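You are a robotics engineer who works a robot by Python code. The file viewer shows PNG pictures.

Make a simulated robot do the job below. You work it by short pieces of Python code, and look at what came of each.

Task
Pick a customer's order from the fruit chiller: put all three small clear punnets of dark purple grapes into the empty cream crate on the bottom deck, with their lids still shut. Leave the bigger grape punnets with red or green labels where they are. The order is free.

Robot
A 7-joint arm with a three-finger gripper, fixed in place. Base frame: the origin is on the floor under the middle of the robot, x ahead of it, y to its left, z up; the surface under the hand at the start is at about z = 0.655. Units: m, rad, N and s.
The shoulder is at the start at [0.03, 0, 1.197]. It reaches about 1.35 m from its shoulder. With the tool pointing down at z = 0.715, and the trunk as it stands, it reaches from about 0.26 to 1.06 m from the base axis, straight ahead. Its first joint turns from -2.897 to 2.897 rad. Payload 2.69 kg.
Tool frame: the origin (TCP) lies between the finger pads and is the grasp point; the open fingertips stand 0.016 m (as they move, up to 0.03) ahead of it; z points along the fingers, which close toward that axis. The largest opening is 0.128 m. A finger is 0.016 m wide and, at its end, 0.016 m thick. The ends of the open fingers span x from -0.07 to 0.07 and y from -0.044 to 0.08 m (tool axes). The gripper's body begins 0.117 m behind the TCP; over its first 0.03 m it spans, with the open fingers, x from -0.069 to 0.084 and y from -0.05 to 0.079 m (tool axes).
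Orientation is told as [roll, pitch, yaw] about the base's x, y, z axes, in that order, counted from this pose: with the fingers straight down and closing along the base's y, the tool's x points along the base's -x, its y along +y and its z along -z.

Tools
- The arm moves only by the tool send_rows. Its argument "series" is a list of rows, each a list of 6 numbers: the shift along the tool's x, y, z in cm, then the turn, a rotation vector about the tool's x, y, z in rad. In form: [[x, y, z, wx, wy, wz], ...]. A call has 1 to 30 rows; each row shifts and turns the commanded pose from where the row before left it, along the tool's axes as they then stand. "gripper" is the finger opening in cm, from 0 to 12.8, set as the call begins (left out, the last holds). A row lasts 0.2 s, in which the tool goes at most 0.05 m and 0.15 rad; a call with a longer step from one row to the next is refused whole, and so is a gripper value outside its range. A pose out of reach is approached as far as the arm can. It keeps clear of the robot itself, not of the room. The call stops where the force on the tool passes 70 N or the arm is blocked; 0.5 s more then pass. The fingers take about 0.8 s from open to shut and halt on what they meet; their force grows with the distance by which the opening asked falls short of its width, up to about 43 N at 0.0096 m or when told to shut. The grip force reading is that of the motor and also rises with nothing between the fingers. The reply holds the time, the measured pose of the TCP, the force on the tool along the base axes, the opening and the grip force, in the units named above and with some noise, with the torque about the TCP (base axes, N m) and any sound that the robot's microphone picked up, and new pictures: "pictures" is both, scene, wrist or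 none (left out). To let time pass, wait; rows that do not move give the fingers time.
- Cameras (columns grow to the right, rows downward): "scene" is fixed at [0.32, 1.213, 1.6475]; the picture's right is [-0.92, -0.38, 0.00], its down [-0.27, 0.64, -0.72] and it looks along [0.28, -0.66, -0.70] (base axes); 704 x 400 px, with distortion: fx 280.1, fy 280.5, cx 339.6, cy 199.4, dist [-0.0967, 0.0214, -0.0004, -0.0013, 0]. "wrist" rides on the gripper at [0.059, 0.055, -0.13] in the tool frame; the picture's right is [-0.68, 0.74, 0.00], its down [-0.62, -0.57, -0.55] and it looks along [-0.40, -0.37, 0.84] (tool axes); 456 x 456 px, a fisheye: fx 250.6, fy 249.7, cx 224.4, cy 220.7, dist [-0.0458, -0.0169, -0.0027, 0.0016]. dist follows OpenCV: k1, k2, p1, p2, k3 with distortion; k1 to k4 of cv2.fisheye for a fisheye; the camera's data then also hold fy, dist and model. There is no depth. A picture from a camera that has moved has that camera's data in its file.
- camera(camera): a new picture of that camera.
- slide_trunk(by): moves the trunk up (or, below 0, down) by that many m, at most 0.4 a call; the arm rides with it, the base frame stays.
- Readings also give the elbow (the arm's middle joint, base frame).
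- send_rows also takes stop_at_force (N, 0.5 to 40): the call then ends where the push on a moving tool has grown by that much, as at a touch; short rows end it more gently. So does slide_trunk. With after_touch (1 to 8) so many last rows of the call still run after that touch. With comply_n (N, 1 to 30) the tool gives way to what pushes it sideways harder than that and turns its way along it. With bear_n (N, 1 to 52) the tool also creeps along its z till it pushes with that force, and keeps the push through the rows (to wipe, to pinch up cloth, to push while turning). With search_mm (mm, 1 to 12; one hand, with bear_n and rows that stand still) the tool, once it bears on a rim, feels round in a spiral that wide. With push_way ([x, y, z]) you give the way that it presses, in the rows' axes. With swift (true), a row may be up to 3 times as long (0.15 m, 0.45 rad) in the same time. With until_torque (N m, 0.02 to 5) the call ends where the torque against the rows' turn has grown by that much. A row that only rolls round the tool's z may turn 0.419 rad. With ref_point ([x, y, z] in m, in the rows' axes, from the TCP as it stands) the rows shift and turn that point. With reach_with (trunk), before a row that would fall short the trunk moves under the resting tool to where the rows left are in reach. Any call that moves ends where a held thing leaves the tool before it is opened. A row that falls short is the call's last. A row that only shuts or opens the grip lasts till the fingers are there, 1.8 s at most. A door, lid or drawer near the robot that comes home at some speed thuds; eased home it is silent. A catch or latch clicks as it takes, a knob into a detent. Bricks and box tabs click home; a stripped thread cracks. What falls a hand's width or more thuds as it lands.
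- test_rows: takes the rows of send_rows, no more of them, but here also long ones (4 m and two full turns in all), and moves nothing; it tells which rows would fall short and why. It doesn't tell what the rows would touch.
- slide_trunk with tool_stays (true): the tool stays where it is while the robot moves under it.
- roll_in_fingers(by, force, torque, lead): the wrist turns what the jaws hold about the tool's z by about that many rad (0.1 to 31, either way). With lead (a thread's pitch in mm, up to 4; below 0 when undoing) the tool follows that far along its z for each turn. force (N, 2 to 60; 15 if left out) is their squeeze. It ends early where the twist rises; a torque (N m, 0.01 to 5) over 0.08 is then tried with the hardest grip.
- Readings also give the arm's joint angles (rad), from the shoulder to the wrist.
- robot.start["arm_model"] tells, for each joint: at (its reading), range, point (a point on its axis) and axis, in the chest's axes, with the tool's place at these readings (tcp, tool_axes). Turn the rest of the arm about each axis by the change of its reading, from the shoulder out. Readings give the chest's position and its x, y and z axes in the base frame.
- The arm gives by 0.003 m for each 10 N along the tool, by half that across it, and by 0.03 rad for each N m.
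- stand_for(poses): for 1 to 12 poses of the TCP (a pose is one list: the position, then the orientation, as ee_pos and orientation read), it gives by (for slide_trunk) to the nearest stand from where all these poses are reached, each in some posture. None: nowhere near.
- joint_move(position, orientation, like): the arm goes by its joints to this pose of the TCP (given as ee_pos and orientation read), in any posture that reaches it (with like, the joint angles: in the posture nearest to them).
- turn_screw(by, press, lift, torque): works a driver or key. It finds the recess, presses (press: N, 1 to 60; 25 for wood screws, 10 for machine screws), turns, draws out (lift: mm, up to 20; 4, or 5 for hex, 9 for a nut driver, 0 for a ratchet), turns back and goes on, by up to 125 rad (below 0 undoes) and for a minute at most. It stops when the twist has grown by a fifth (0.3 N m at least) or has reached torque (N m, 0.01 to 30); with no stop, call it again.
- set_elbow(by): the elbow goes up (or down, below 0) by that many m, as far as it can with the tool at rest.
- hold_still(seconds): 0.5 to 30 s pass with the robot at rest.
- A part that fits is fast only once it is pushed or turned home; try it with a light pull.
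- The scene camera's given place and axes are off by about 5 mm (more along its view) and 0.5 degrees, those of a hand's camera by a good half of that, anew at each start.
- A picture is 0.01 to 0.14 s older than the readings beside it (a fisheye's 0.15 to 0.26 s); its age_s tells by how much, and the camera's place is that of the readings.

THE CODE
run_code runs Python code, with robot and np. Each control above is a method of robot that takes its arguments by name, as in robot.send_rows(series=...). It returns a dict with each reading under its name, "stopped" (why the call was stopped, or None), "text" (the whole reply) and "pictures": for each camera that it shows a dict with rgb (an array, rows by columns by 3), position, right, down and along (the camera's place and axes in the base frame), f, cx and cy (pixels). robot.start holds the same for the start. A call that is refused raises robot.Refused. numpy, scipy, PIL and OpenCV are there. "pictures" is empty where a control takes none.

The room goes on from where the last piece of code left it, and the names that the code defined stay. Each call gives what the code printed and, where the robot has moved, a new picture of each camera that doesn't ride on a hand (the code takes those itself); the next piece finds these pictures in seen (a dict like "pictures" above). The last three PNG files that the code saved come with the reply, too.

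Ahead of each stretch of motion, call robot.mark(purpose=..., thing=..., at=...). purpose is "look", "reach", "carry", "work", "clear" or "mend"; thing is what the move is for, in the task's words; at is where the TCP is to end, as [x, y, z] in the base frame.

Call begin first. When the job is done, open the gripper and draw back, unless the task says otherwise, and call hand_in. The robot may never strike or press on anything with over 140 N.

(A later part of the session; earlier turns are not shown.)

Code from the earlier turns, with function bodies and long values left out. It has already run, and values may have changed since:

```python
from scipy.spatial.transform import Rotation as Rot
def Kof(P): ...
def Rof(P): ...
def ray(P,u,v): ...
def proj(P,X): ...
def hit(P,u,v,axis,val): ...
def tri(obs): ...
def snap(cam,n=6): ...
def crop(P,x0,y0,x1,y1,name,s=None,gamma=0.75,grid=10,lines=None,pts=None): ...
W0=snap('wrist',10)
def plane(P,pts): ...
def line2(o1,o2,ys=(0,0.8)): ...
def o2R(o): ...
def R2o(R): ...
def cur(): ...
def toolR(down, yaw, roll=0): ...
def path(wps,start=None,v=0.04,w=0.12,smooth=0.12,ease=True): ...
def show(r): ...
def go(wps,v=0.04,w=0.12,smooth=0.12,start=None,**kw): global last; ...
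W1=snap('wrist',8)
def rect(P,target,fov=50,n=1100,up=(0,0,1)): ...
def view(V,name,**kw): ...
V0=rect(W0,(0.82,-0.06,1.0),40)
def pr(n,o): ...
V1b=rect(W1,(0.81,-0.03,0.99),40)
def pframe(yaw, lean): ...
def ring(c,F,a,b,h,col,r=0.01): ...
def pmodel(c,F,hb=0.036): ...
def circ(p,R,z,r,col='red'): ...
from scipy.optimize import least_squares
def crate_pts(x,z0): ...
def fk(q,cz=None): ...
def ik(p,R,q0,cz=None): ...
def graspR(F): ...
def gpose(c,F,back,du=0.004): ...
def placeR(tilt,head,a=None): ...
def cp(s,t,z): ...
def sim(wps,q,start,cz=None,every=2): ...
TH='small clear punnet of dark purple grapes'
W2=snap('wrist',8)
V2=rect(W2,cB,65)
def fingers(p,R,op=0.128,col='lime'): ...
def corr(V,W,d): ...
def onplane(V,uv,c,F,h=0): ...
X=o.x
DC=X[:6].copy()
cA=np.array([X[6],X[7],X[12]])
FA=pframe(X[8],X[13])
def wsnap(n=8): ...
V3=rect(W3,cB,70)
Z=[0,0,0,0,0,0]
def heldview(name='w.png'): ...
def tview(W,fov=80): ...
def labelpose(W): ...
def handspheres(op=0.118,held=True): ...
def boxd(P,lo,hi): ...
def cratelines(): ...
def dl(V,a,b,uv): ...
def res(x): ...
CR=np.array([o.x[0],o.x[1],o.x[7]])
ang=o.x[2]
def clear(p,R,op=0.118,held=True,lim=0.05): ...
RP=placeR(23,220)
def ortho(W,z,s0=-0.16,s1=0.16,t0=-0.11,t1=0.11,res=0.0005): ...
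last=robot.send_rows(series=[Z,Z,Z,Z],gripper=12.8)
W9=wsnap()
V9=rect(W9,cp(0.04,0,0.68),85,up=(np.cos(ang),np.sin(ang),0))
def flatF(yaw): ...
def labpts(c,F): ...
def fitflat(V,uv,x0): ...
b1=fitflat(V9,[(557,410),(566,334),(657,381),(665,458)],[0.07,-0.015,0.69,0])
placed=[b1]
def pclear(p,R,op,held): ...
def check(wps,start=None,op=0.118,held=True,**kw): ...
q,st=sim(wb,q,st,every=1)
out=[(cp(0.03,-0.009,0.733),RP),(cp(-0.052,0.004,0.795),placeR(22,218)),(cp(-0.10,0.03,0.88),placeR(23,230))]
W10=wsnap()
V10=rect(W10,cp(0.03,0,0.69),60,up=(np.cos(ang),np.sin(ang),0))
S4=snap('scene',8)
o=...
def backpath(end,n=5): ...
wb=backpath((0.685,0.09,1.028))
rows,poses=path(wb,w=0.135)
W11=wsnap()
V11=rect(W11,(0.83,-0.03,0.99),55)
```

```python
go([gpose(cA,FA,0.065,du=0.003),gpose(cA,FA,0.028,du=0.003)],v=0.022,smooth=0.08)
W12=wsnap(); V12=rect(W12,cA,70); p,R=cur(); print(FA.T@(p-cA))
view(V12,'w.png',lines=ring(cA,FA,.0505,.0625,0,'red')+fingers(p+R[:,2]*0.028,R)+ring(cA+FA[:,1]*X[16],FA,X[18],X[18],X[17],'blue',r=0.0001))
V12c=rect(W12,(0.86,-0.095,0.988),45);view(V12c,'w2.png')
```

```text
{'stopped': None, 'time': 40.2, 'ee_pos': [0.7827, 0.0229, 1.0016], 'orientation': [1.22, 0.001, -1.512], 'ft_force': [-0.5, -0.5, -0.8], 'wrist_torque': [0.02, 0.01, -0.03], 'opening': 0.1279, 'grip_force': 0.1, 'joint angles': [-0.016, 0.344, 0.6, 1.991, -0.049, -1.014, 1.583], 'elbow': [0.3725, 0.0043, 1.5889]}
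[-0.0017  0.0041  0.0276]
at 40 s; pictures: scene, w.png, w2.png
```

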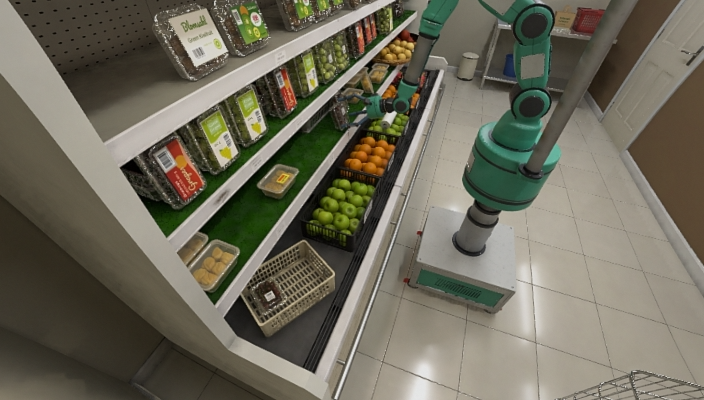

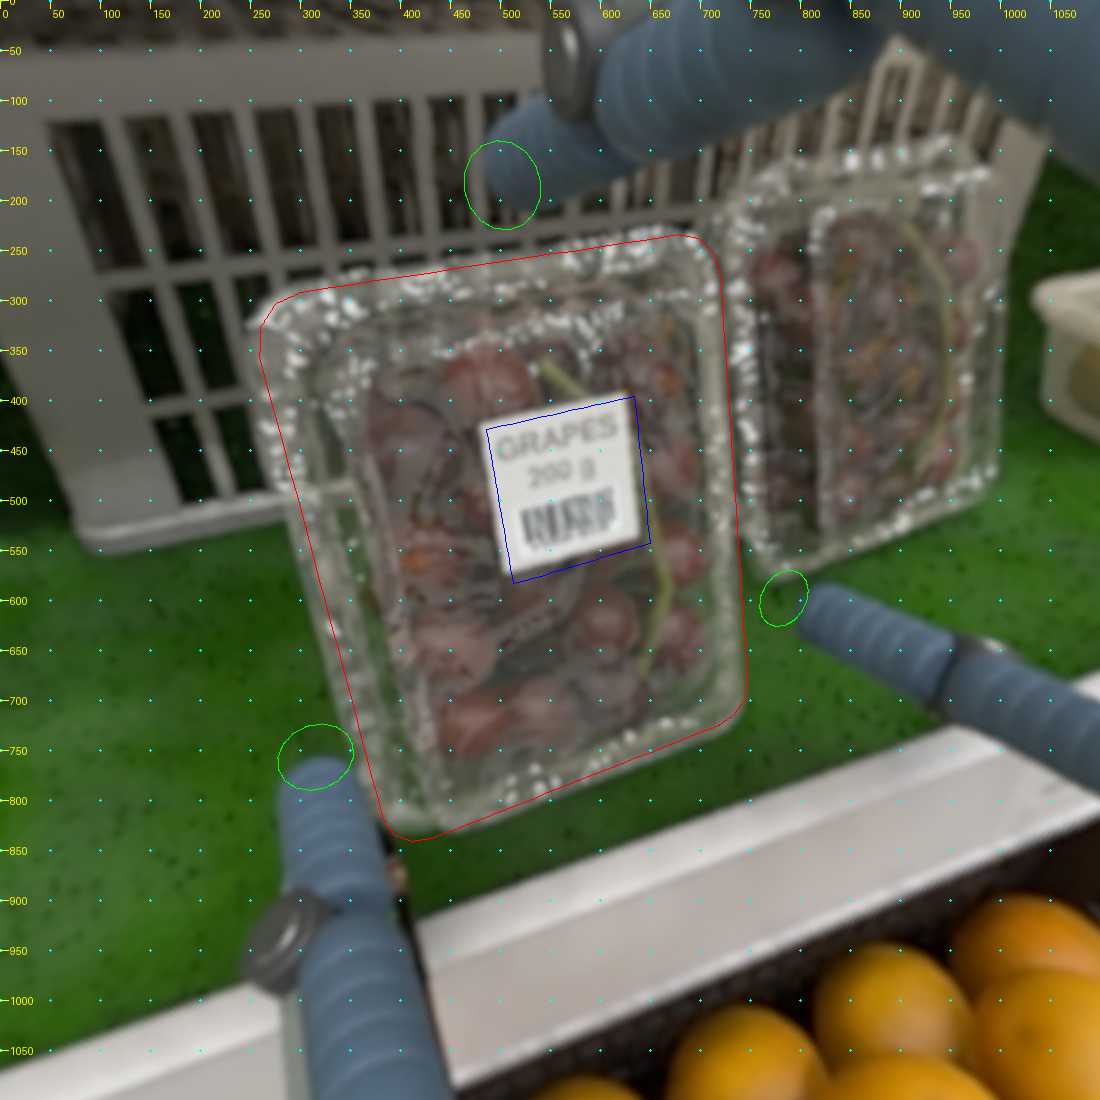

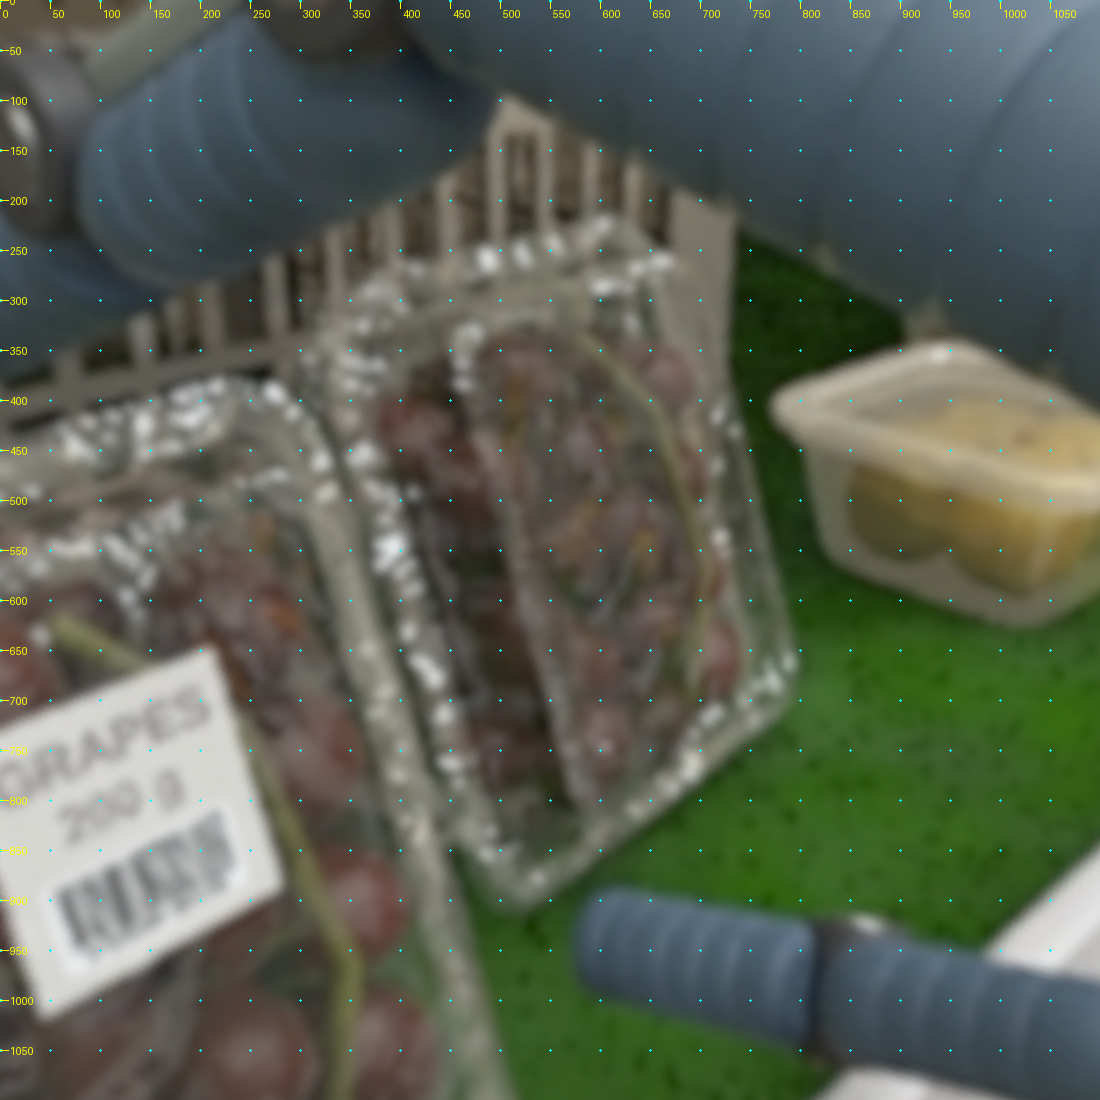

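```python
cA=cA+FA[:,0]*0.0012
go([gpose(cA,FA,0.021,du=0.0035),gpose(cA,FA,-0.003,du=0.003)],v=0.006,smooth=0)
W13=wsnap(); V13=rect(W13,cA,75); p,R=cur(); print(FA.T@(p-cA),np.round(labelpose(W13),1))
view(V13,'w.png',lines=ring(cA,FA,.0505,.0625,0,'red')+ring(cA+FA[:,1]*X[16],FA,X[18],X[18],X[17],'blue',r=0.0001))
```

```text
{'stopped': None, 'time': 42.1, 'ee_pos': [0.8097, 0.0276, 0.9911], 'orientation': [1.22, 0.001, -1.512], 'ft_force': [-0.2, -0.2, -0.6], 'wrist_torque': [-0.03, -0.01, 0.01], 'opening': 0.1279, 'grip_force': 0.0, 'joint angles': [-0.024, 0.391, 0.592, 1.932, -0.04, -0.991, 1.581], 'elbow': [0.3886, 0.01, 1.5695]}
[ 0.0001  0.0037 -0.0016] [596.5 508.8 139.5 134.9 145. ]
at 42 s; pictures: scene, w.png
```

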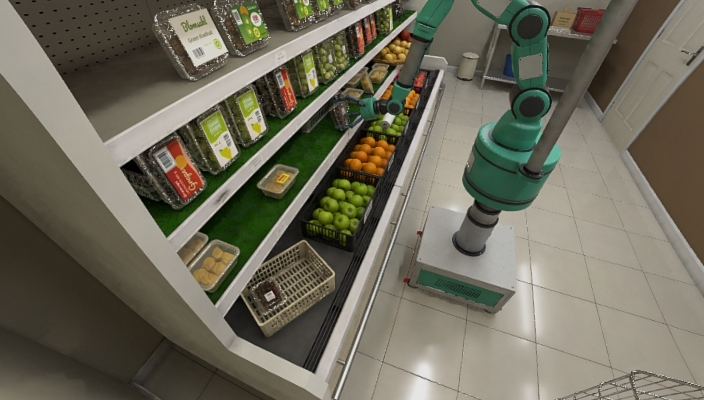

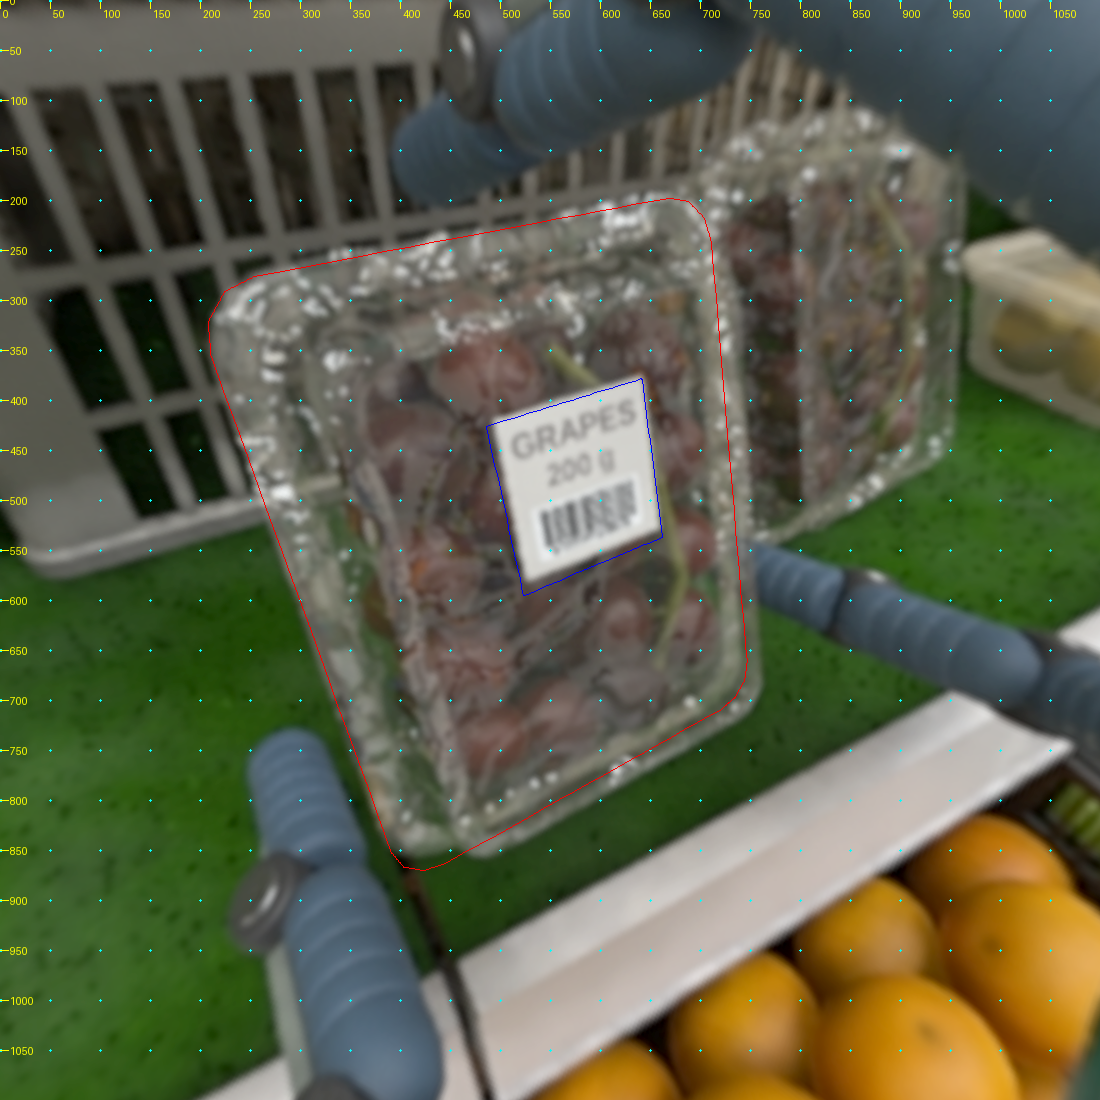

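```python
last=robot.send_rows(series=[[-0.2,-0.12,0.15,0,0,0],Z,Z],gripper=11.3); show(last)
robot.mark(purpose='carry',thing=TH,at=list(map(float,cp(-0.052,-0.005,0.70))))
p,R=cur()
go([(p+[-0.003,0,0.033],R)],v=0.013)
W14=heldview();print(np.round(labelpose(W14),1))
```

```text
{'stopped': None, 'time': 42.8, 'ee_pos': [0.8107, 0.0271, 0.9907], 'orientation': [1.219, 0.001, -1.507], 'ft_force': [-2.6, 1.6, 4.9], 'wrist_torque': [0.08, 0.07, -0.02], 'opening': 0.1171, 'grip_force': 19.3, 'joint angles': [-0.023, 0.391, 0.592, 1.93, -0.044, -0.99, 1.583], 'elbow': [0.3886, 0.0072, 1.5736]}
{'stopped': None, 'time': 44.1, 'ee_pos': [0.8078, 0.0267, 1.0231], 'orientation': [1.219, -0.001, -1.509], 'ft_force': [1.1, -0.5, -2.0], 'wrist_torque': [0.03, 0.03, 0.0], 'opening': 0.117, 'grip_force': 15.6, 'joint angles': [-0.021, 0.335, 0.572, 1.962, -0.047, -0.946, 1.585], 'elbow': [0.367, 0.0059, 1.5984]}
[582.6 506.1 139.1 134.3 144.6]
at 44 s; pictures: scene, w.png
```

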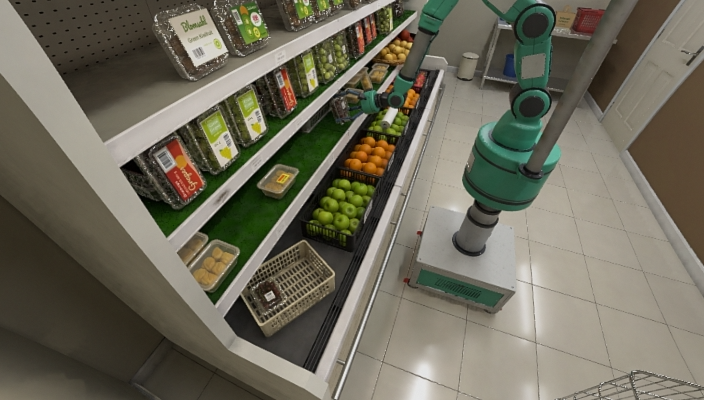

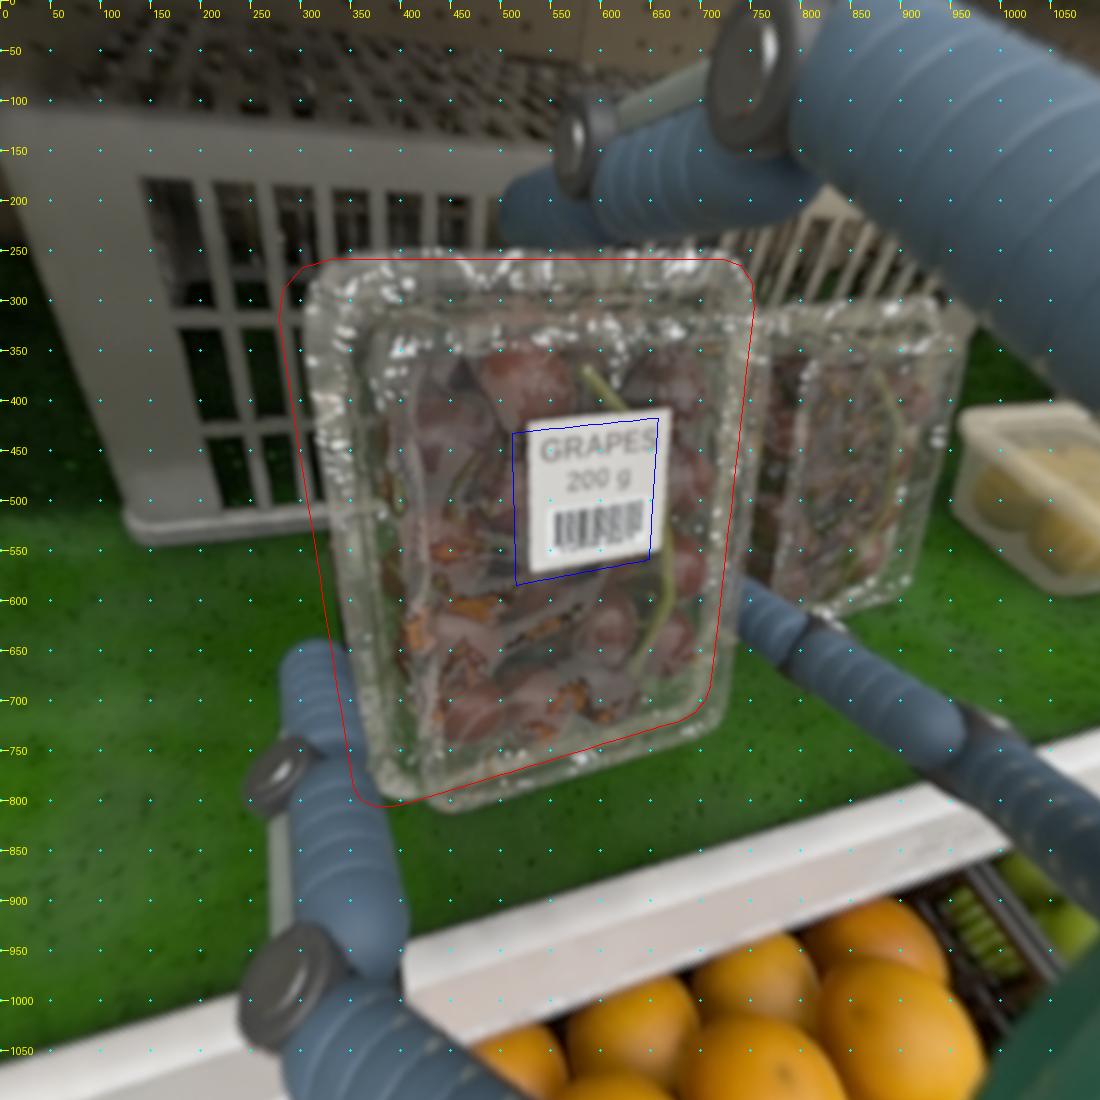

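```python
cH=np.array([0,-0.0025,0.001]);FH=np.diag([1.,1,-1]);HS={}
def fwdpath(p0,end,n=5,d0=22):
    wps=[]
    for f in np.linspace(0,1,n+1):
        q=np.array(p0)+f*(np.array(end)-p0); q[0]-=0.035*np.sin(np.pi*f)
        wps.append((q,toolR(d0+f*(76-d0),np.degrees(np.arctan2(q[1],q[0]-0.03)),90-96*f)))
    return wps
RQ=placeR(7,165)
wf=fwdpath((0.695,0.025,1.04),(0.632,0.70,0.915))+[(cp(-0.075,0.03,0.875),placeR(9,185))]
rows=check(wf,w=0.135);print(robot.test_rows(series=rows)['text'])
q,st=sim(wf,np.array(last['joint angles']),cur(),every=3)
wd=[(cp(-0.068,0.022,0.825),placeR(9,175)),(cp(-0.057,0.002,0.79),RQ),(cp(-0.054,-0.005,0.75),placeR(5,165)),(cp(-0.054,-0.005,0.712),placeR(4,165))]
check(wd,start=wf[-1],v=0.015);
```

```text
0 [0.789 0.026 1.026] {'rail1': (0.022, 8), 'rail2': (0.02, 1)} [(0.757, 1)]
1 [0.75  0.026 1.032] {'rail1': (0.026, 8)} [(0.762, 0)]
2 [0.713 0.026 1.037] {} [(0.767, 0)]
3 [0.69  0.045 1.036] {} [(0.753, 0)]
4 [0.682 0.079 1.03 ] {} [(0.724, 0)]
5 [0.673 0.114 1.023] {} [(0.696, 0)]
6 [0.665 0.149 1.017] {} [(0.669, 0)]
7 [0.657 0.183 1.011] {} [(0.638, 8)]
8 [0.651 0.217 1.004] {} [(0.604, 8)]
9 [0.645 0.251 0.998] {} [(0.571, 8)]
10 [0.639 0.285 0.992] {} [(0.54, 8)]
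11 [0.634 0.319 0.986] {} [(0.51, 8)]
12 [0.631 0.353 0.979] {} [(0.481, 8)]
13 [0.628 0.387 0.973] {} [(0.454, 8)]
14 [0.625 0.422 0.967] {} [(0.428, 8)]
15 [0.624 0.457 0.96 ] {} [(0.397, 8)]
16 [0.624 0.493 0.953] {} [(0.366, 8)]
17 [0.624 0.529 0.947] {} [(0.337, 8)]
18 [0.624 0.565 0.94 ] {} [(0.309, 8)]
19 [0.626 0.602 0.933] {} [(0.282, 8)]
20 [0.628 0.64  0.926] {} [(0.255, 8)]
21 [0.631 0.677 0.919] {} [(0.23, 8)]
22 [0.634 0.713 0.906] {} [(0.2, 8)]
23 [0.64  0.745 0.886] {'rail1': (0.025, 8)} [(0.165, 8)]
24 [0.643 0.761 0.875] {'rail1': (0.022, 8)} [(0.148, 8)]
would fall short: row 18, 19, 20, 21, 22, 23, 24, 25 (row 18: the arm can't take that pose from this posture; short by 0.019 m and 0.07 rad; another posture of the arm reaches the last pose; with reach_with the robot looks for a place from which the rows are in reach)
0 [0.788 0.026 1.026] [-0.02  0.31  0.58  2.   -0.04 -0.96  1.58] 0.0
3 [0.691 0.044 1.036] [-0.06  0.17  0.61  2.19 -0.01 -0.99  1.52] 0.0
6 [0.667 0.138 1.019] [-0.21  0.16  0.57  2.2  -0.01 -0.82  1.29] 0.0
9 [0.649 0.231 1.002] [-0.35  0.19  0.52  2.17 -0.01 -0.64  1.06] 0.0
12 [0.634 0.322 0.985] [-0.49  0.24  0.47  2.1  -0.01 -0.44  0.84] 0.0
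15 [0.625 0.415 0.968] [-0.61  0.33  0.41  1.98 -0.01 -0.22  0.61] 0.0
18 [0.624 0.512 0.95 ] [-0.71  0.4   0.44  1.75  0.1   0.04  0.27] 0.001
21 [0.627 0.611 0.932] [-0.8   0.58  0.35  1.53  0.02  0.31  0.1 ] 0.0
24 [0.634 0.712 0.907] [-0.87  0.82  0.24  1.24 -0.04  0.63 -0.08] 0.0
26 [0.643 0.761 0.875] [-0.93  1.02  0.16  1.01 -0.16  0.85 -0.05] 0.0
0 [0.644 0.761 0.868] {'rail1': (0.022, 8)} [(0.142, 8)]
1 [0.647 0.762 0.854] {'rail1': (0.027, 8)} [(0.128, 8)]
2 [0.65  0.763 0.84 ] {'rail1': (0.027, 1)} [(0.115, 8)]
3 [0.653 0.763 0.826] {'rail1': (0.025, 1)} [(0.102, 8)]
4 [0.66  0.763 0.814] {'rail1': (0.02, 1), 'crate': (0.022, 0)} [(0.09, 8)]
5 [0.668 0.763 0.802] {'rail1': (0.016, 2), 'crate': (0.017, 0)} [(0.078, 8)]
6 [0.675 0.763 0.79 ] {'rail1': (0.017, 2), 'crate': (0.017, 0)} [(0.067, 8)]
7 [0.678 0.763 0.776] {'rail1': (0.02, 2), 'crate': (0.018, 1)} [(0.058, 8)]
8 [0.681 0.763 0.762] {'rail1': (0.023, 3), 'crate': (0.013, 1)} [(0.045, 0)]
9 [0.683 0.763 0.748] {'rail1': (0.021, 3), 'crate': (0.013, 1)} [(0.033, 0)]
10 [0.683 0.763 0.733] {'rail1': (0.021, 3), 'crate': (0.013, 1)} [(0.022, 0)]
11 [0.683 0.763 0.719] {'rail1': (0.021, 3), 'crate': (0.012, 1)} [(0.017, 0)]
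12 [0.683 0.763 0.712] {'rail1': (0.021, 3), 'crate': (0.012, 1), 'floor': (0.025, 8)} [(0.013, 0)]
at 44 s; pictures: scene
```

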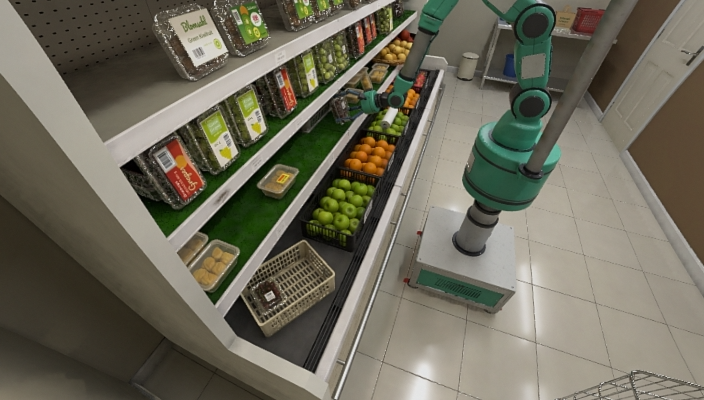

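```python
def fwdpath(p0,end,n=16,d0=22,pw=1.0,dy=0):
    wps=[]
    for f in np.linspace(0,1,n+1):
        q=np.array(p0)+f*(np.array(end)-p0); q[0]-=0.035*np.sin(np.pi*f)
        g=1-(1-f)**pw
        wps.append((q,toolR(d0+g*(76-d0),dy+np.degrees(np.arctan2(q[1],q[0]-0.03)),90-96*f)))
    return wps
for pw in (1.0,1.3,1.6):
  for dy in (-0.4,0,0.4):
    for v,w in ((0.04,0.135),(0.033,0.11)):
        wf=fwdpath((0.695,0.025,1.04),(0.632,0.70,0.915),pw=pw,dy=dy)+[(cp(-0.075,0.03,0.875),placeR(9,185))]
        rows,_=path(wf,v=v,w=w); print(pw,dy,v,len(rows),robot.test_rows(series=rows[:30])['text'][:140])
```

```text
1.0 -0.4 0.04 25 every row is in reach
1.0 -0.4 0.033 30 every row is in reach
1.0 0 0.04 25 would fall short: row 18 (row 18: the arm can't take that pose from this posture; short by 0.019 m and 0.07 rad; another posture of the arm 
1.0 0 0.033 30 every row is in reach
1.0 0.4 0.04 25 would fall short: row 18, 19, 20, 21, 22, 23, 24, 25 (row 18: the arm can't take that pose from this posture; short by 0.019 m and 0.07 rad;
1.0 0.4 0.033 30 would fall short: row 22, 23, 24, 25, 26, 27, 28, 29 (row 22: the arm can't take that pose from this posture; short by 0.026 m and 0.087 rad
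1.3 -0.4 0.04 25 every row is in reach
1.3 -0.4 0.033 30 every row is in reach
1.3 0 0.04 25 every row is in reach
1.3 0 0.033 30 every row is in reach
1.3 0.4 0.04 25 would fall short: row 17, 18, 19, 20, 21, 22, 23, 24, 25 (row 17: the arm can't take that pose from this posture; short by 0.023 m and 0.087
1.3 0.4 0.033 30 would fall short: row 20, 21, 22, 23, 24, 25, 26, 27, 28, 29, 30 (row 20: the arm can't take that pose from this posture; short by 0.007 m a
1.6 -0.4 0.04 25 every row is in reach
1.6 -0.4 0.033 31 every row is in reach
1.6 0 0.04 25 would fall short: row 16, 17, 18, 19 (row 16: the arm can't take that pose from this posture; short by 0.023 m and 0.087 rad; another postur
1.6 0 0.033 31 every row is in reach
1.6 0.4 0.04 25 would fall short: row 16, 17, 18, 19, 20, 21, 22, 23, 24, 25 (row 16: the arm can't take that pose from this posture; short by 0.024 m and 0
1.6 0.4 0.033 31 would fall short: row 20, 21, 22, 23, 24, 25, 26, 27, 28 (row 20: the arm can't take that pose from this posture; short by 0.026 m and 0.105
at 44 s; pictures: scene
```

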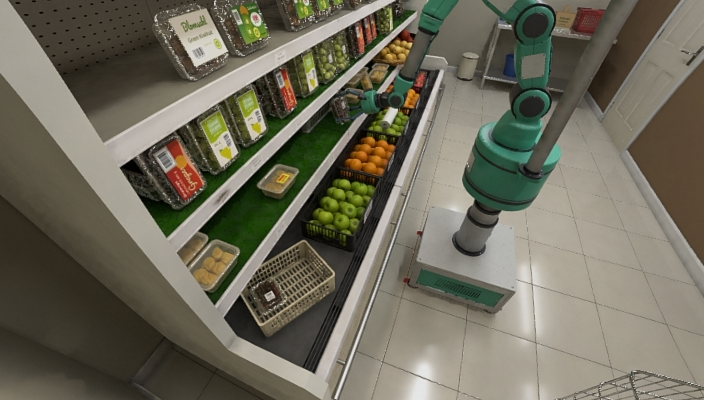

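```python
wf=fwdpath((0.69,0.025,1.04),(0.62,0.72,0.915),pw=1.3,dy=-0.4)
rows,_=path(wf,v=0.037,w=0.125); t=robot.test_rows(series=rows)['text'];print(len(rows),t)
if t.startswith('every'):
    go(wf,v=0.037,w=0.125);print(last['text'])
    W15=wsnap();print(np.round(labelpose(W15),1))
    view(rect(W15,cp(0,0,0.72),75,up=(np.cos(ang),np.sin(ang),0)),'w.png',lines=cratelines())
```

```text
25 every row is in reach
{'stopped': None, 'time': 49.7, 'ee_pos': [0.6201, 0.7199, 0.918], 'orientation': [-0.025, -0.248, 0.988], 'ft_force': [0.0, -0.6, -1.8], 'wrist_torque': [0.01, 0.01, 0.01], 'opening': 0.1166, 'grip_force': 15.1, 'joint angles': [-0.885, 0.801, 0.22, 1.295, 0.002, 0.576, -0.103], 'elbow': [0.3195, 0.3552, 1.5023]}
time: 49.7
ee_pos: [0.6201, 0.7199, 0.918]
orientation: [-0.025, -0.248, 0.988]
ft_force: [0.0, -0.6, -1.8]
wrist_torque: [0.01, 0.01, 0.01]
opening: 0.1166
grip_force: 15.1
joint angles: [-0.885, 0.801, 0.22, 1.295, 0.002, 0.576, -0.103]
elbow: [0.3195, 0.3552, 1.5023]
joints allow a turn about the tool's z of: [2.967, -2.793]
trunk travel left (down, up): [-0.15, 0.2]
chest position: [0.0, 0.0008, 1.2026]
chest axes: [[1.0, -0.0001, -0.0001], [0.0001, 1.0, -0.0002], [0.0001, 0.0002, 1.0]]
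[582.  506.1 138.7 134.1 144.1]
at 50 s; pictures: scene, w.png
```

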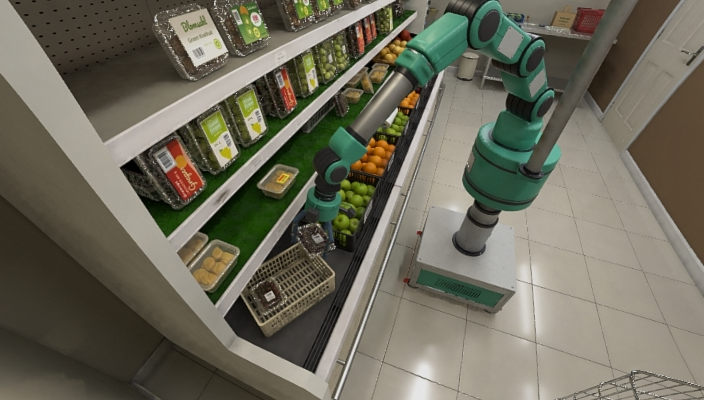

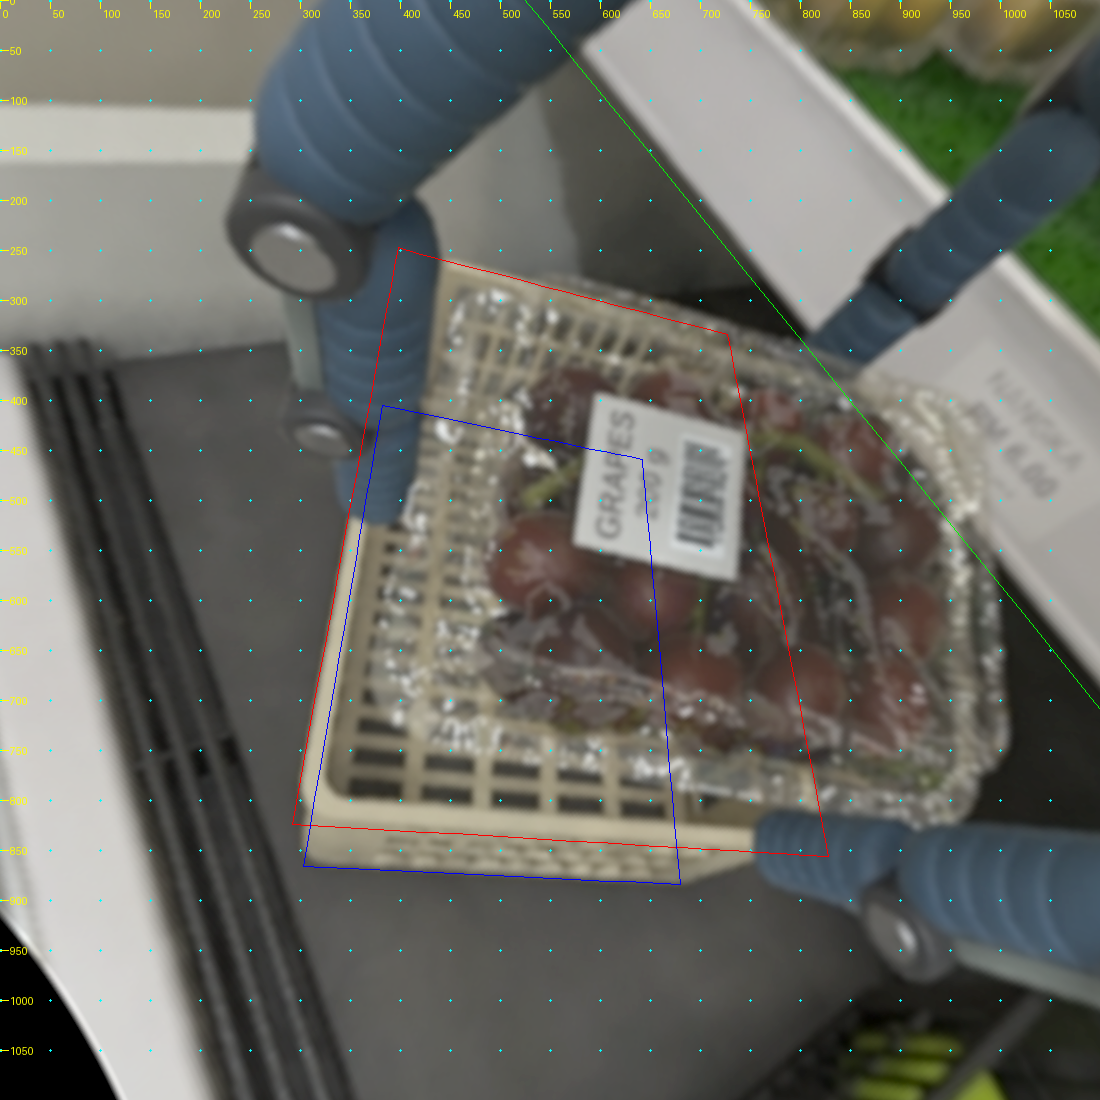

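```python
RQ=placeR(4,165)
wd=[(cp(-0.075,0.03,0.86),placeR(9,185)),(cp(-0.066,0.02,0.822),placeR(9,175)),(cp(-0.057,0.002,0.79),placeR(7,165)),(cp(-0.054,-0.005,0.75),placeR(5,165)),(cp(-0.054,-0.005,0.714),RQ)]
rows=check(wd,v=0.02); t=robot.test_rows(series=rows)['text'];print(t)
assert t.startswith('every')
go(wd,v=0.02)
p,R=cur();print(Rot.from_euler('z',-ang).apply(p-CR),clear(p,R))
if not last['stopped']:
    go([(cp(-0.054,-0.005,0.682),placeR(3,165))],v=0.004,stop_at_force=4)
W16=wsnap();print(np.round(labelpose(W16),1))
view(rect(W16,cp(-0.03,0,0.68),90,up=(np.cos(ang),np.sin(ang),0)),'w.png')
```

```text
0 [0.623 0.725 0.911] {} [(0.204, 8)]
1 [0.629 0.736 0.896] {} [(0.183, 8)]
2 [0.634 0.746 0.881] {} [(0.163, 8)]
3 [0.64  0.757 0.866] {'rail1': (0.026, 8)} [(0.144, 8)]
4 [0.646 0.762 0.849] {'rail1': (0.029, 1)} [(0.125, 8)]
5 [0.653 0.763 0.831] {'rail1': (0.025, 1)} [(0.106, 8)]
6 [0.661 0.764 0.814] {'rail1': (0.019, 1), 'crate': (0.022, 0)} [(0.089, 8)]
7 [0.671 0.764 0.798] {'rail1': (0.016, 2), 'crate': (0.016, 0)} [(0.074, 8)]
8 [0.677 0.763 0.78 ] {'rail1': (0.019, 2), 'crate': (0.018, 0)} [(0.061, 8)]
9 [0.681 0.763 0.762] {'rail1': (0.023, 3), 'crate': (0.013, 1)} [(0.045, 0)]
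10 [0.683 0.763 0.743] {'rail1': (0.021, 3), 'crate': (0.014, 1)} [(0.029, 0)]
11 [0.683 0.763 0.724] {'rail1': (0.021, 3), 'crate': (0.012, 1)} [(0.018, 0)]
12 [0.683 0.763 0.714] {'rail1': (0.021, 3), 'crate': (0.012, 1), 'floor': (0.027, 8)} [(0.015, 0)]
every row is in reach
{'stopped': None, 'time': 53.0, 'ee_pos': [0.68, 0.7644, 0.713], 'orientation': [-0.067, -0.02, 1.071], 'ft_force': [0.0, 0.4, -2.5], 'wrist_torque': [-0.01, 0.01, -0.02], 'opening': 0.1166, 'grip_force': 14.7, 'joint angles': [-0.883, 1.374, 0.08, 0.721, -0.079, 0.935, -0.143], 'elbow': [0.3783, 0.42, 1.2409]}
[-0.0541 -0.0013  0.0719] {'rail1': (0.024, 3), 'shelf1': (0.042, 3), 'crate': (0.008, 1), 'floor': (0.026, 8)}
{'stopped': "stopped in row 7: the force on the tool changed by as much as was asked; the commanded pose now lies on the row's line, as far along as the tool got", 'time': 54.8, 'ee_pos': [0.6817, 0.7613, 0.698], 'orientation': [-0.059, -0.012, 1.069], 'ft_force': [0.5, -0.4, -2.5], 'wrist_torque': [-0.01, 0.01, 0.01], 'opening': 0.1166, 'grip_force': 14.2, 'joint angles': [-0.878, 1.405, 0.075, 0.691, -0.07, 0.946, -0.154], 'elbow': [0.3811, 0.4255, 1.2317]}
[582.5 507.4 138.5 133.7 144.1]
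at 55 s; pictures: scene, w.png
```

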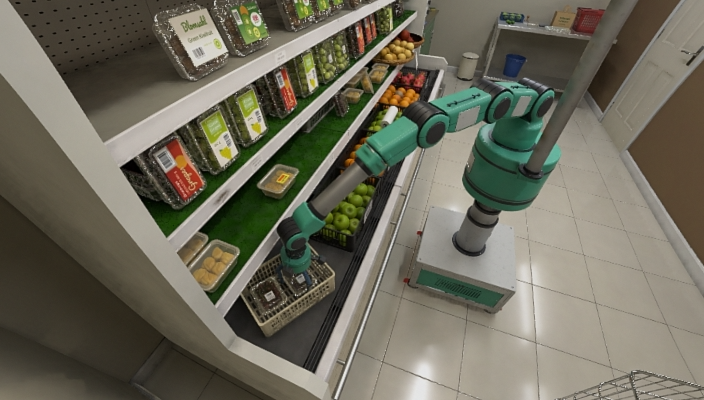

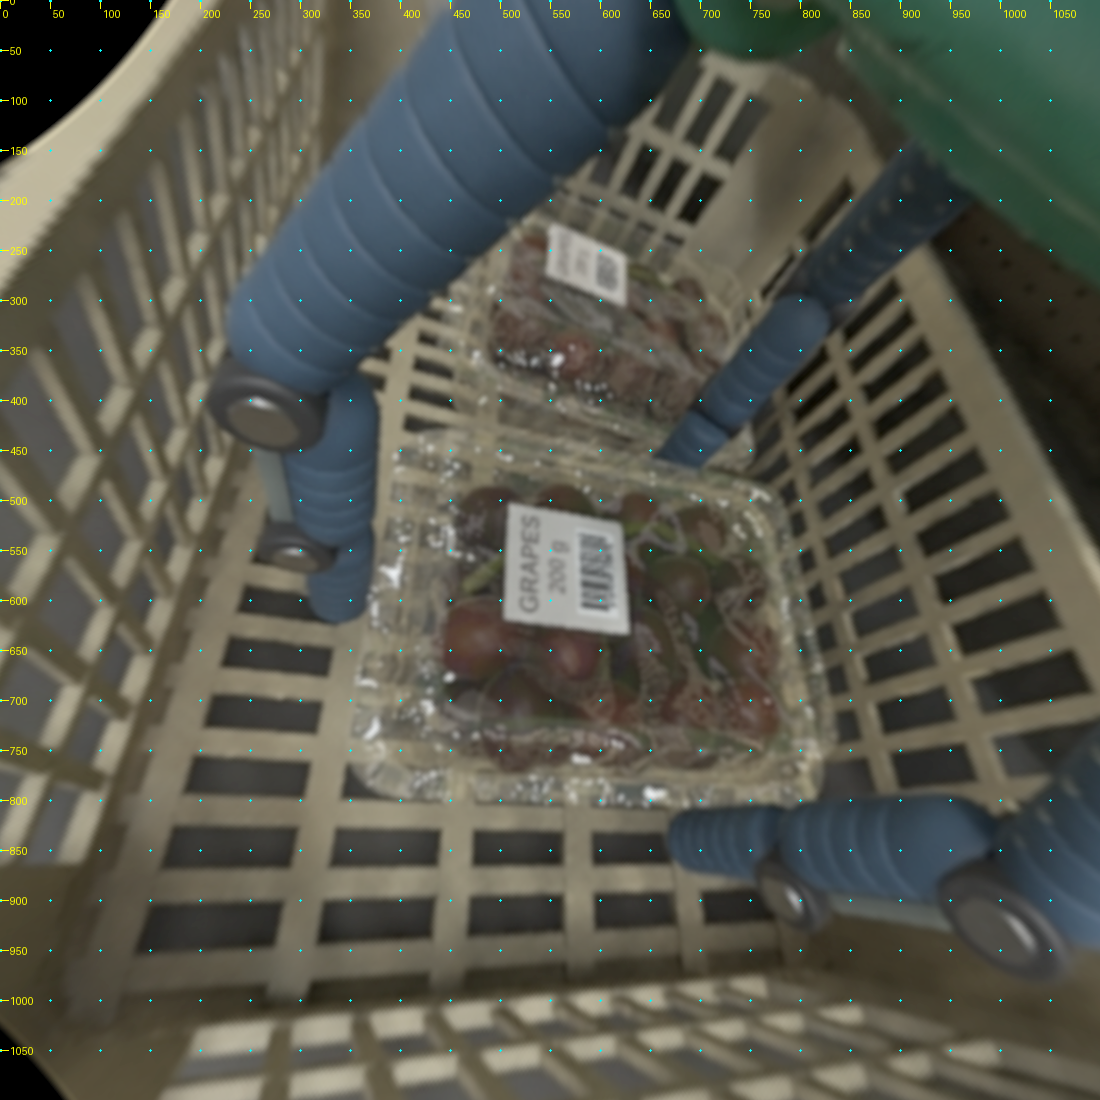

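```python
robot.mark(purpose='clear',thing=TH,at=list(map(float,cp(-0.10,0.03,0.88))))
out=[(cp(-0.054,-0.005,0.75),placeR(4,165)),(cp(-0.058,0.003,0.795),placeR(8,175)),(cp(-0.074,0.022,0.83),placeR(12,205)),(cp(-0.10,0.03,0.88),placeR(20,230))]
rows=check(out,op=0.128,held=False,v=0.022)
last=robot.send_rows(series=[Z,Z],gripper=12.8);show(last)
if last['opening']>0.126:
    go(out,v=0.022)
W17=wsnap();V17=rect(W17,cp(0.0,0,0.69),60,up=(np.cos(ang),np.sin(ang),0));view(V17,'w.png')
S5=snap('scene',8);view(rect(S5,(0.71,0.82,0.70),22),'s.png')
```

```text
0 [0.682 0.762 0.709] {'rail1': (0.021, 3), 'crate': (0.007, 1)} [(0.009, 0)]
1 [0.683 0.762 0.731] {'rail1': (0.02, 3), 'crate': (0.008, 1)} [(0.018, 0)]
2 [0.682 0.763 0.753] {'rail1': (0.02, 3), 'crate': (0.009, 1)} [(0.034, 0)]
3 [0.678 0.763 0.774] {'rail1': (0.019, 2), 'crate': (0.014, 0)} [(0.057, 0)]
4 [0.673 0.763 0.795] {'rail1': (0.012, 2), 'shelf1': (0.027, 2), 'crate': (0.013, 0)} [(0.08, 0)]
5 [0.661 0.76  0.814] {'rail1': (0.015, 1), 'crate': (0.021, 0)} [(0.103, 0)]
6 [0.65  0.757 0.832] {'rail1': (0.024, 1)} [(0.126, 0)]
7 [0.642 0.75  0.851] {'rail1': (0.03, 1)} [(0.151, 0)]
8 [0.634 0.743 0.87 ] {} [(0.176, 0)]
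9 [0.631 0.739 0.88 ] {} [(0.189, 0)]
{'stopped': None, 'time': 55.7, 'ee_pos': [0.6819, 0.7618, 0.6976], 'orientation': [-0.054, -0.006, 1.073], 'ft_force': [0.3, -0.8, 0.3], 'wrist_torque': [-0.02, -0.02, 0.01], 'opening': 0.1279, 'grip_force': 0.0, 'joint angles': [-0.876, 1.417, 0.068, 0.677, -0.065, 0.965, -0.159], 'elbow': [0.3823, 0.4249, 1.2246]}
{'stopped': None, 'time': 58.5, 'ee_pos': [0.6306, 0.7373, 0.8799], 'orientation': [-0.076, -0.349, 1.082], 'ft_force': [-0.6, 0.4, 0.2], 'wrist_torque': [0.01, 0.03, 0.0], 'opening': 0.1279, 'grip_force': 0.0, 'joint angles': [-0.89, 0.813, 0.291, 1.264, -0.021, 0.419, -0.162], 'elbow': [0.3235, 0.3612, 1.4759]}
at 58 s; pictures: scene, w.png, s.png
```

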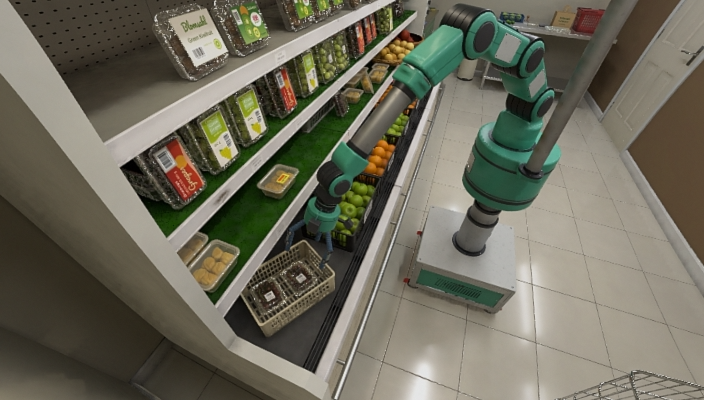

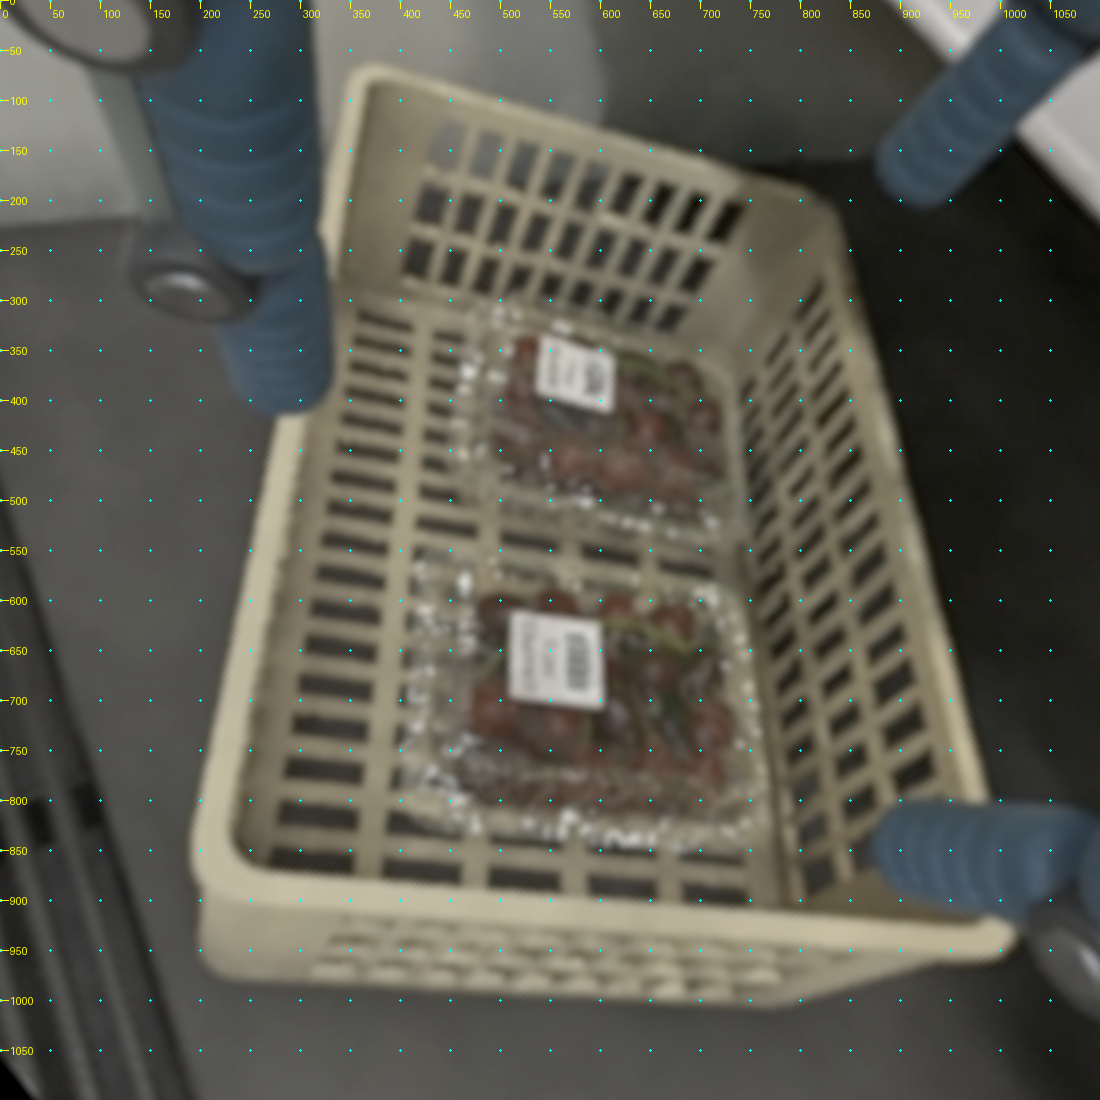

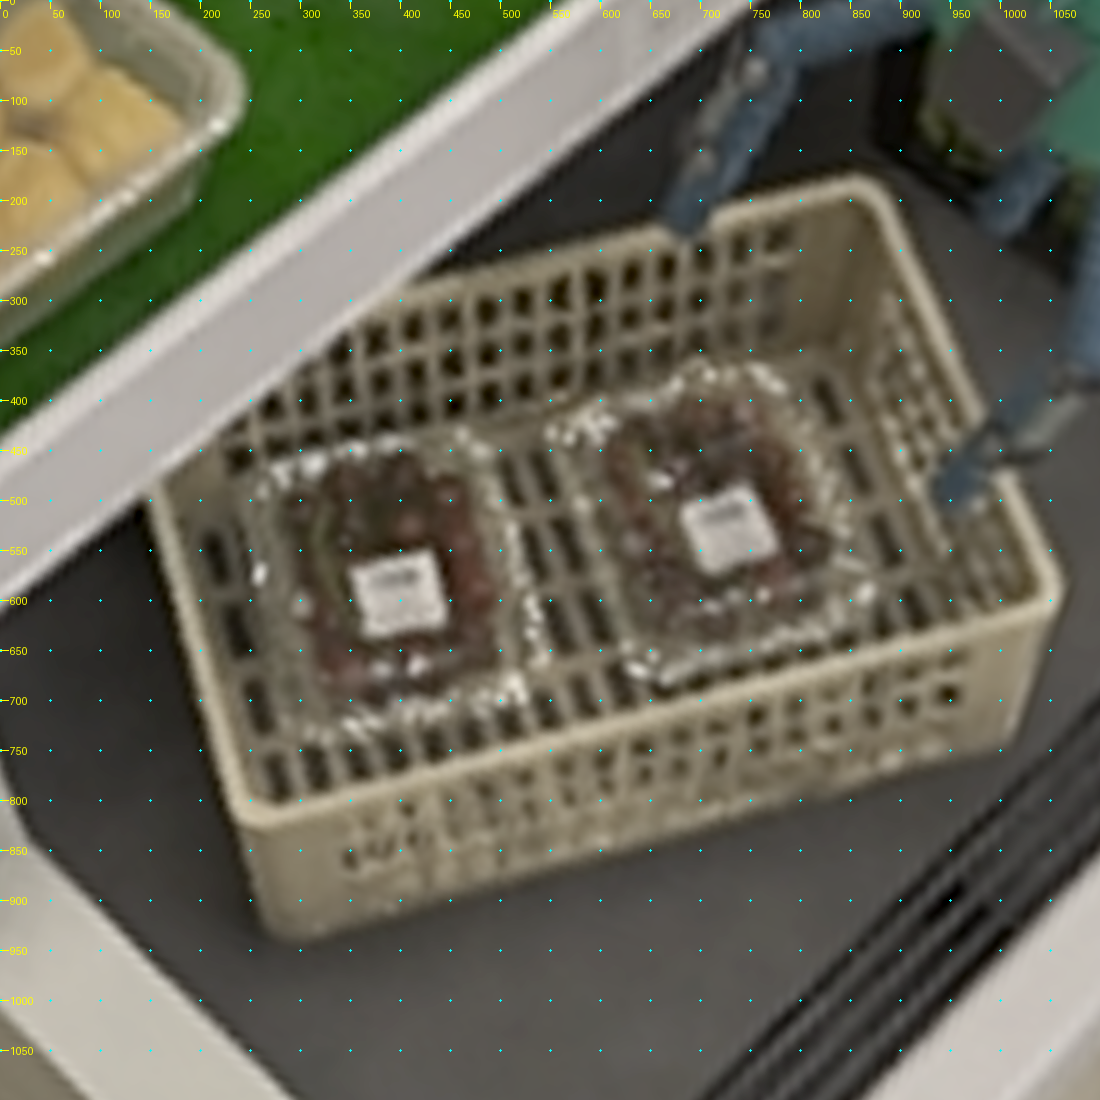

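```python
b2=fitflat(V17,[(508,699),(511,610),(601,621),(605,711)],[-0.054,-0.01,0.69,0]);placed.append(b2)
EC=[(V12c,dict(l=[(330,410),(375,590),(470,870)],b=[(545,900),(580,875)],t=[(420,258),(590,218)]),1),
    (corr(V0,W0,DC),dict(t=[(655,368),(760,402),(870,445)],l=[(612,440)]),.4),
    (corr(V2,W2,DC),dict(t=[(400,232),(560,220)],l=[(345,285)],r=[(672,250)]),1),
    (V3,dict(t=[(350,178),(440,168)],l=[(282,245)],r=[(648,200)]),1),
    (corr(V1b,W1,DC),dict(t=[(640,240),(760,232),(890,226)]),.8)]
def resC(x,EC):
    c=np.array([x[0],x[1],x[3]]);F=pframe(x[2],x[4]);out=[[(x[3]-0.9885)/0.001,(x[4]-20.3)/0.7]]
    for V,e,wt in EC:
        for key,ax,val in [('l',0,.0515),('r',0,-.0515),('t',1,.063),('b',1,-.0625)]:
            if key in e: out.append((onplane(V,e[key],c,F)[:,ax]-val)/0.001*wt)
    return np.concatenate(out)
o=least_squares(resC,[0.857,-0.097,8,0.9885,20.3],args=(EC,),x_scale=[.001,.001,1,.001,1]);print(o.x,np.round(o.fun,1))
xc=o.x;cC=np.array([xc[0],xc[1],xc[3]]);FC=pframe(xc[2],xc[4])
view(V12c,'w.png',lines=ring(cC,FC,.051,.0625,0,'red'))
wb=backpath((0.70,-0.02,1.03),n=12)+[gpose(cC,FC,0.085,du=0.003)]
rows,poses=path(wb,w=0.135);print(len(rows),robot.test_rows(series=rows)['text'])
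for p,R in poses[-6:]+[gpose(cC,FC,-0.003,du=0.003)]:print(np.round(p,3),clear(p,R,0.128,False))
p,R=gpose(cC,FC,-0.003,du=0.003)
for d in ([-0.005,0,0.008],[-0.03,0,0.012],[-0.055,0,0.024],[-0.08,0,0.035]): print(d,clear(p+d,R))
```

```text
[-0.0614 -0.011   0.7013  0.6215] [ 0.6429 -0.0374 -1.0675 -0.8396  0.2129  1.406   0.1742 -0.4763]
[ 0.8599 -0.1031  5.2733  0.9876 21.237 ] [-0.9  1.3 -0.   2.2  0.3  0.8  1.6 -1.4 -1.5  0.3 -0.7  0.6  1.  -2.2
 -0.3 -0.6 -1.1 -1.3  1.1  1.   0.9 -0.3 -0.2 -0.6]
24 every row is in reach
[0.689 0.033 1.019] {}
[ 0.697 -0.005  1.027] {}
[ 0.716 -0.037  1.028] {'rail1': (0.049, 0)}
[ 0.742 -0.067  1.025] {'rail1': (0.037, 0), 'rail2': (0.039, 0)}
[ 0.769 -0.096  1.023] {'rail1': (0.034, 0), 'shelf1': (0.049, 0), 'rail2': (0.026, 1)}
[ 0.782 -0.11   1.021] {'rail1': (0.035, 0), 'shelf1': (0.047, 0), 'rail2': (0.021, 1)}
[ 0.864 -0.103  0.989] {'rail1': (0.032, 2), 'shelf1': (0.015, 0), 'rail2': (0.036, 2)}
[-0.005, 0, 0.008] {'rail1': (0.039, 1), 'shelf1': (0.006, 8), 'rail2': (0.033, 2)}
[-0.03, 0, 0.012] {'rail1': (0.033, 1), 'shelf1': (0.01, 8), 'rail2': (0.029, 2)}
[-0.055, 0, 0.024] {'rail1': (0.024, 8), 'shelf1': (0.022, 8), 'rail2': (0.024, 1)}
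[-0.08, 0, 0.035] {'rail1': (0.02, 8), 'shelf1': (0.033, 8), 'rail2': (0.023, 1)}
at 58 s; pictures: scene, w.png
```

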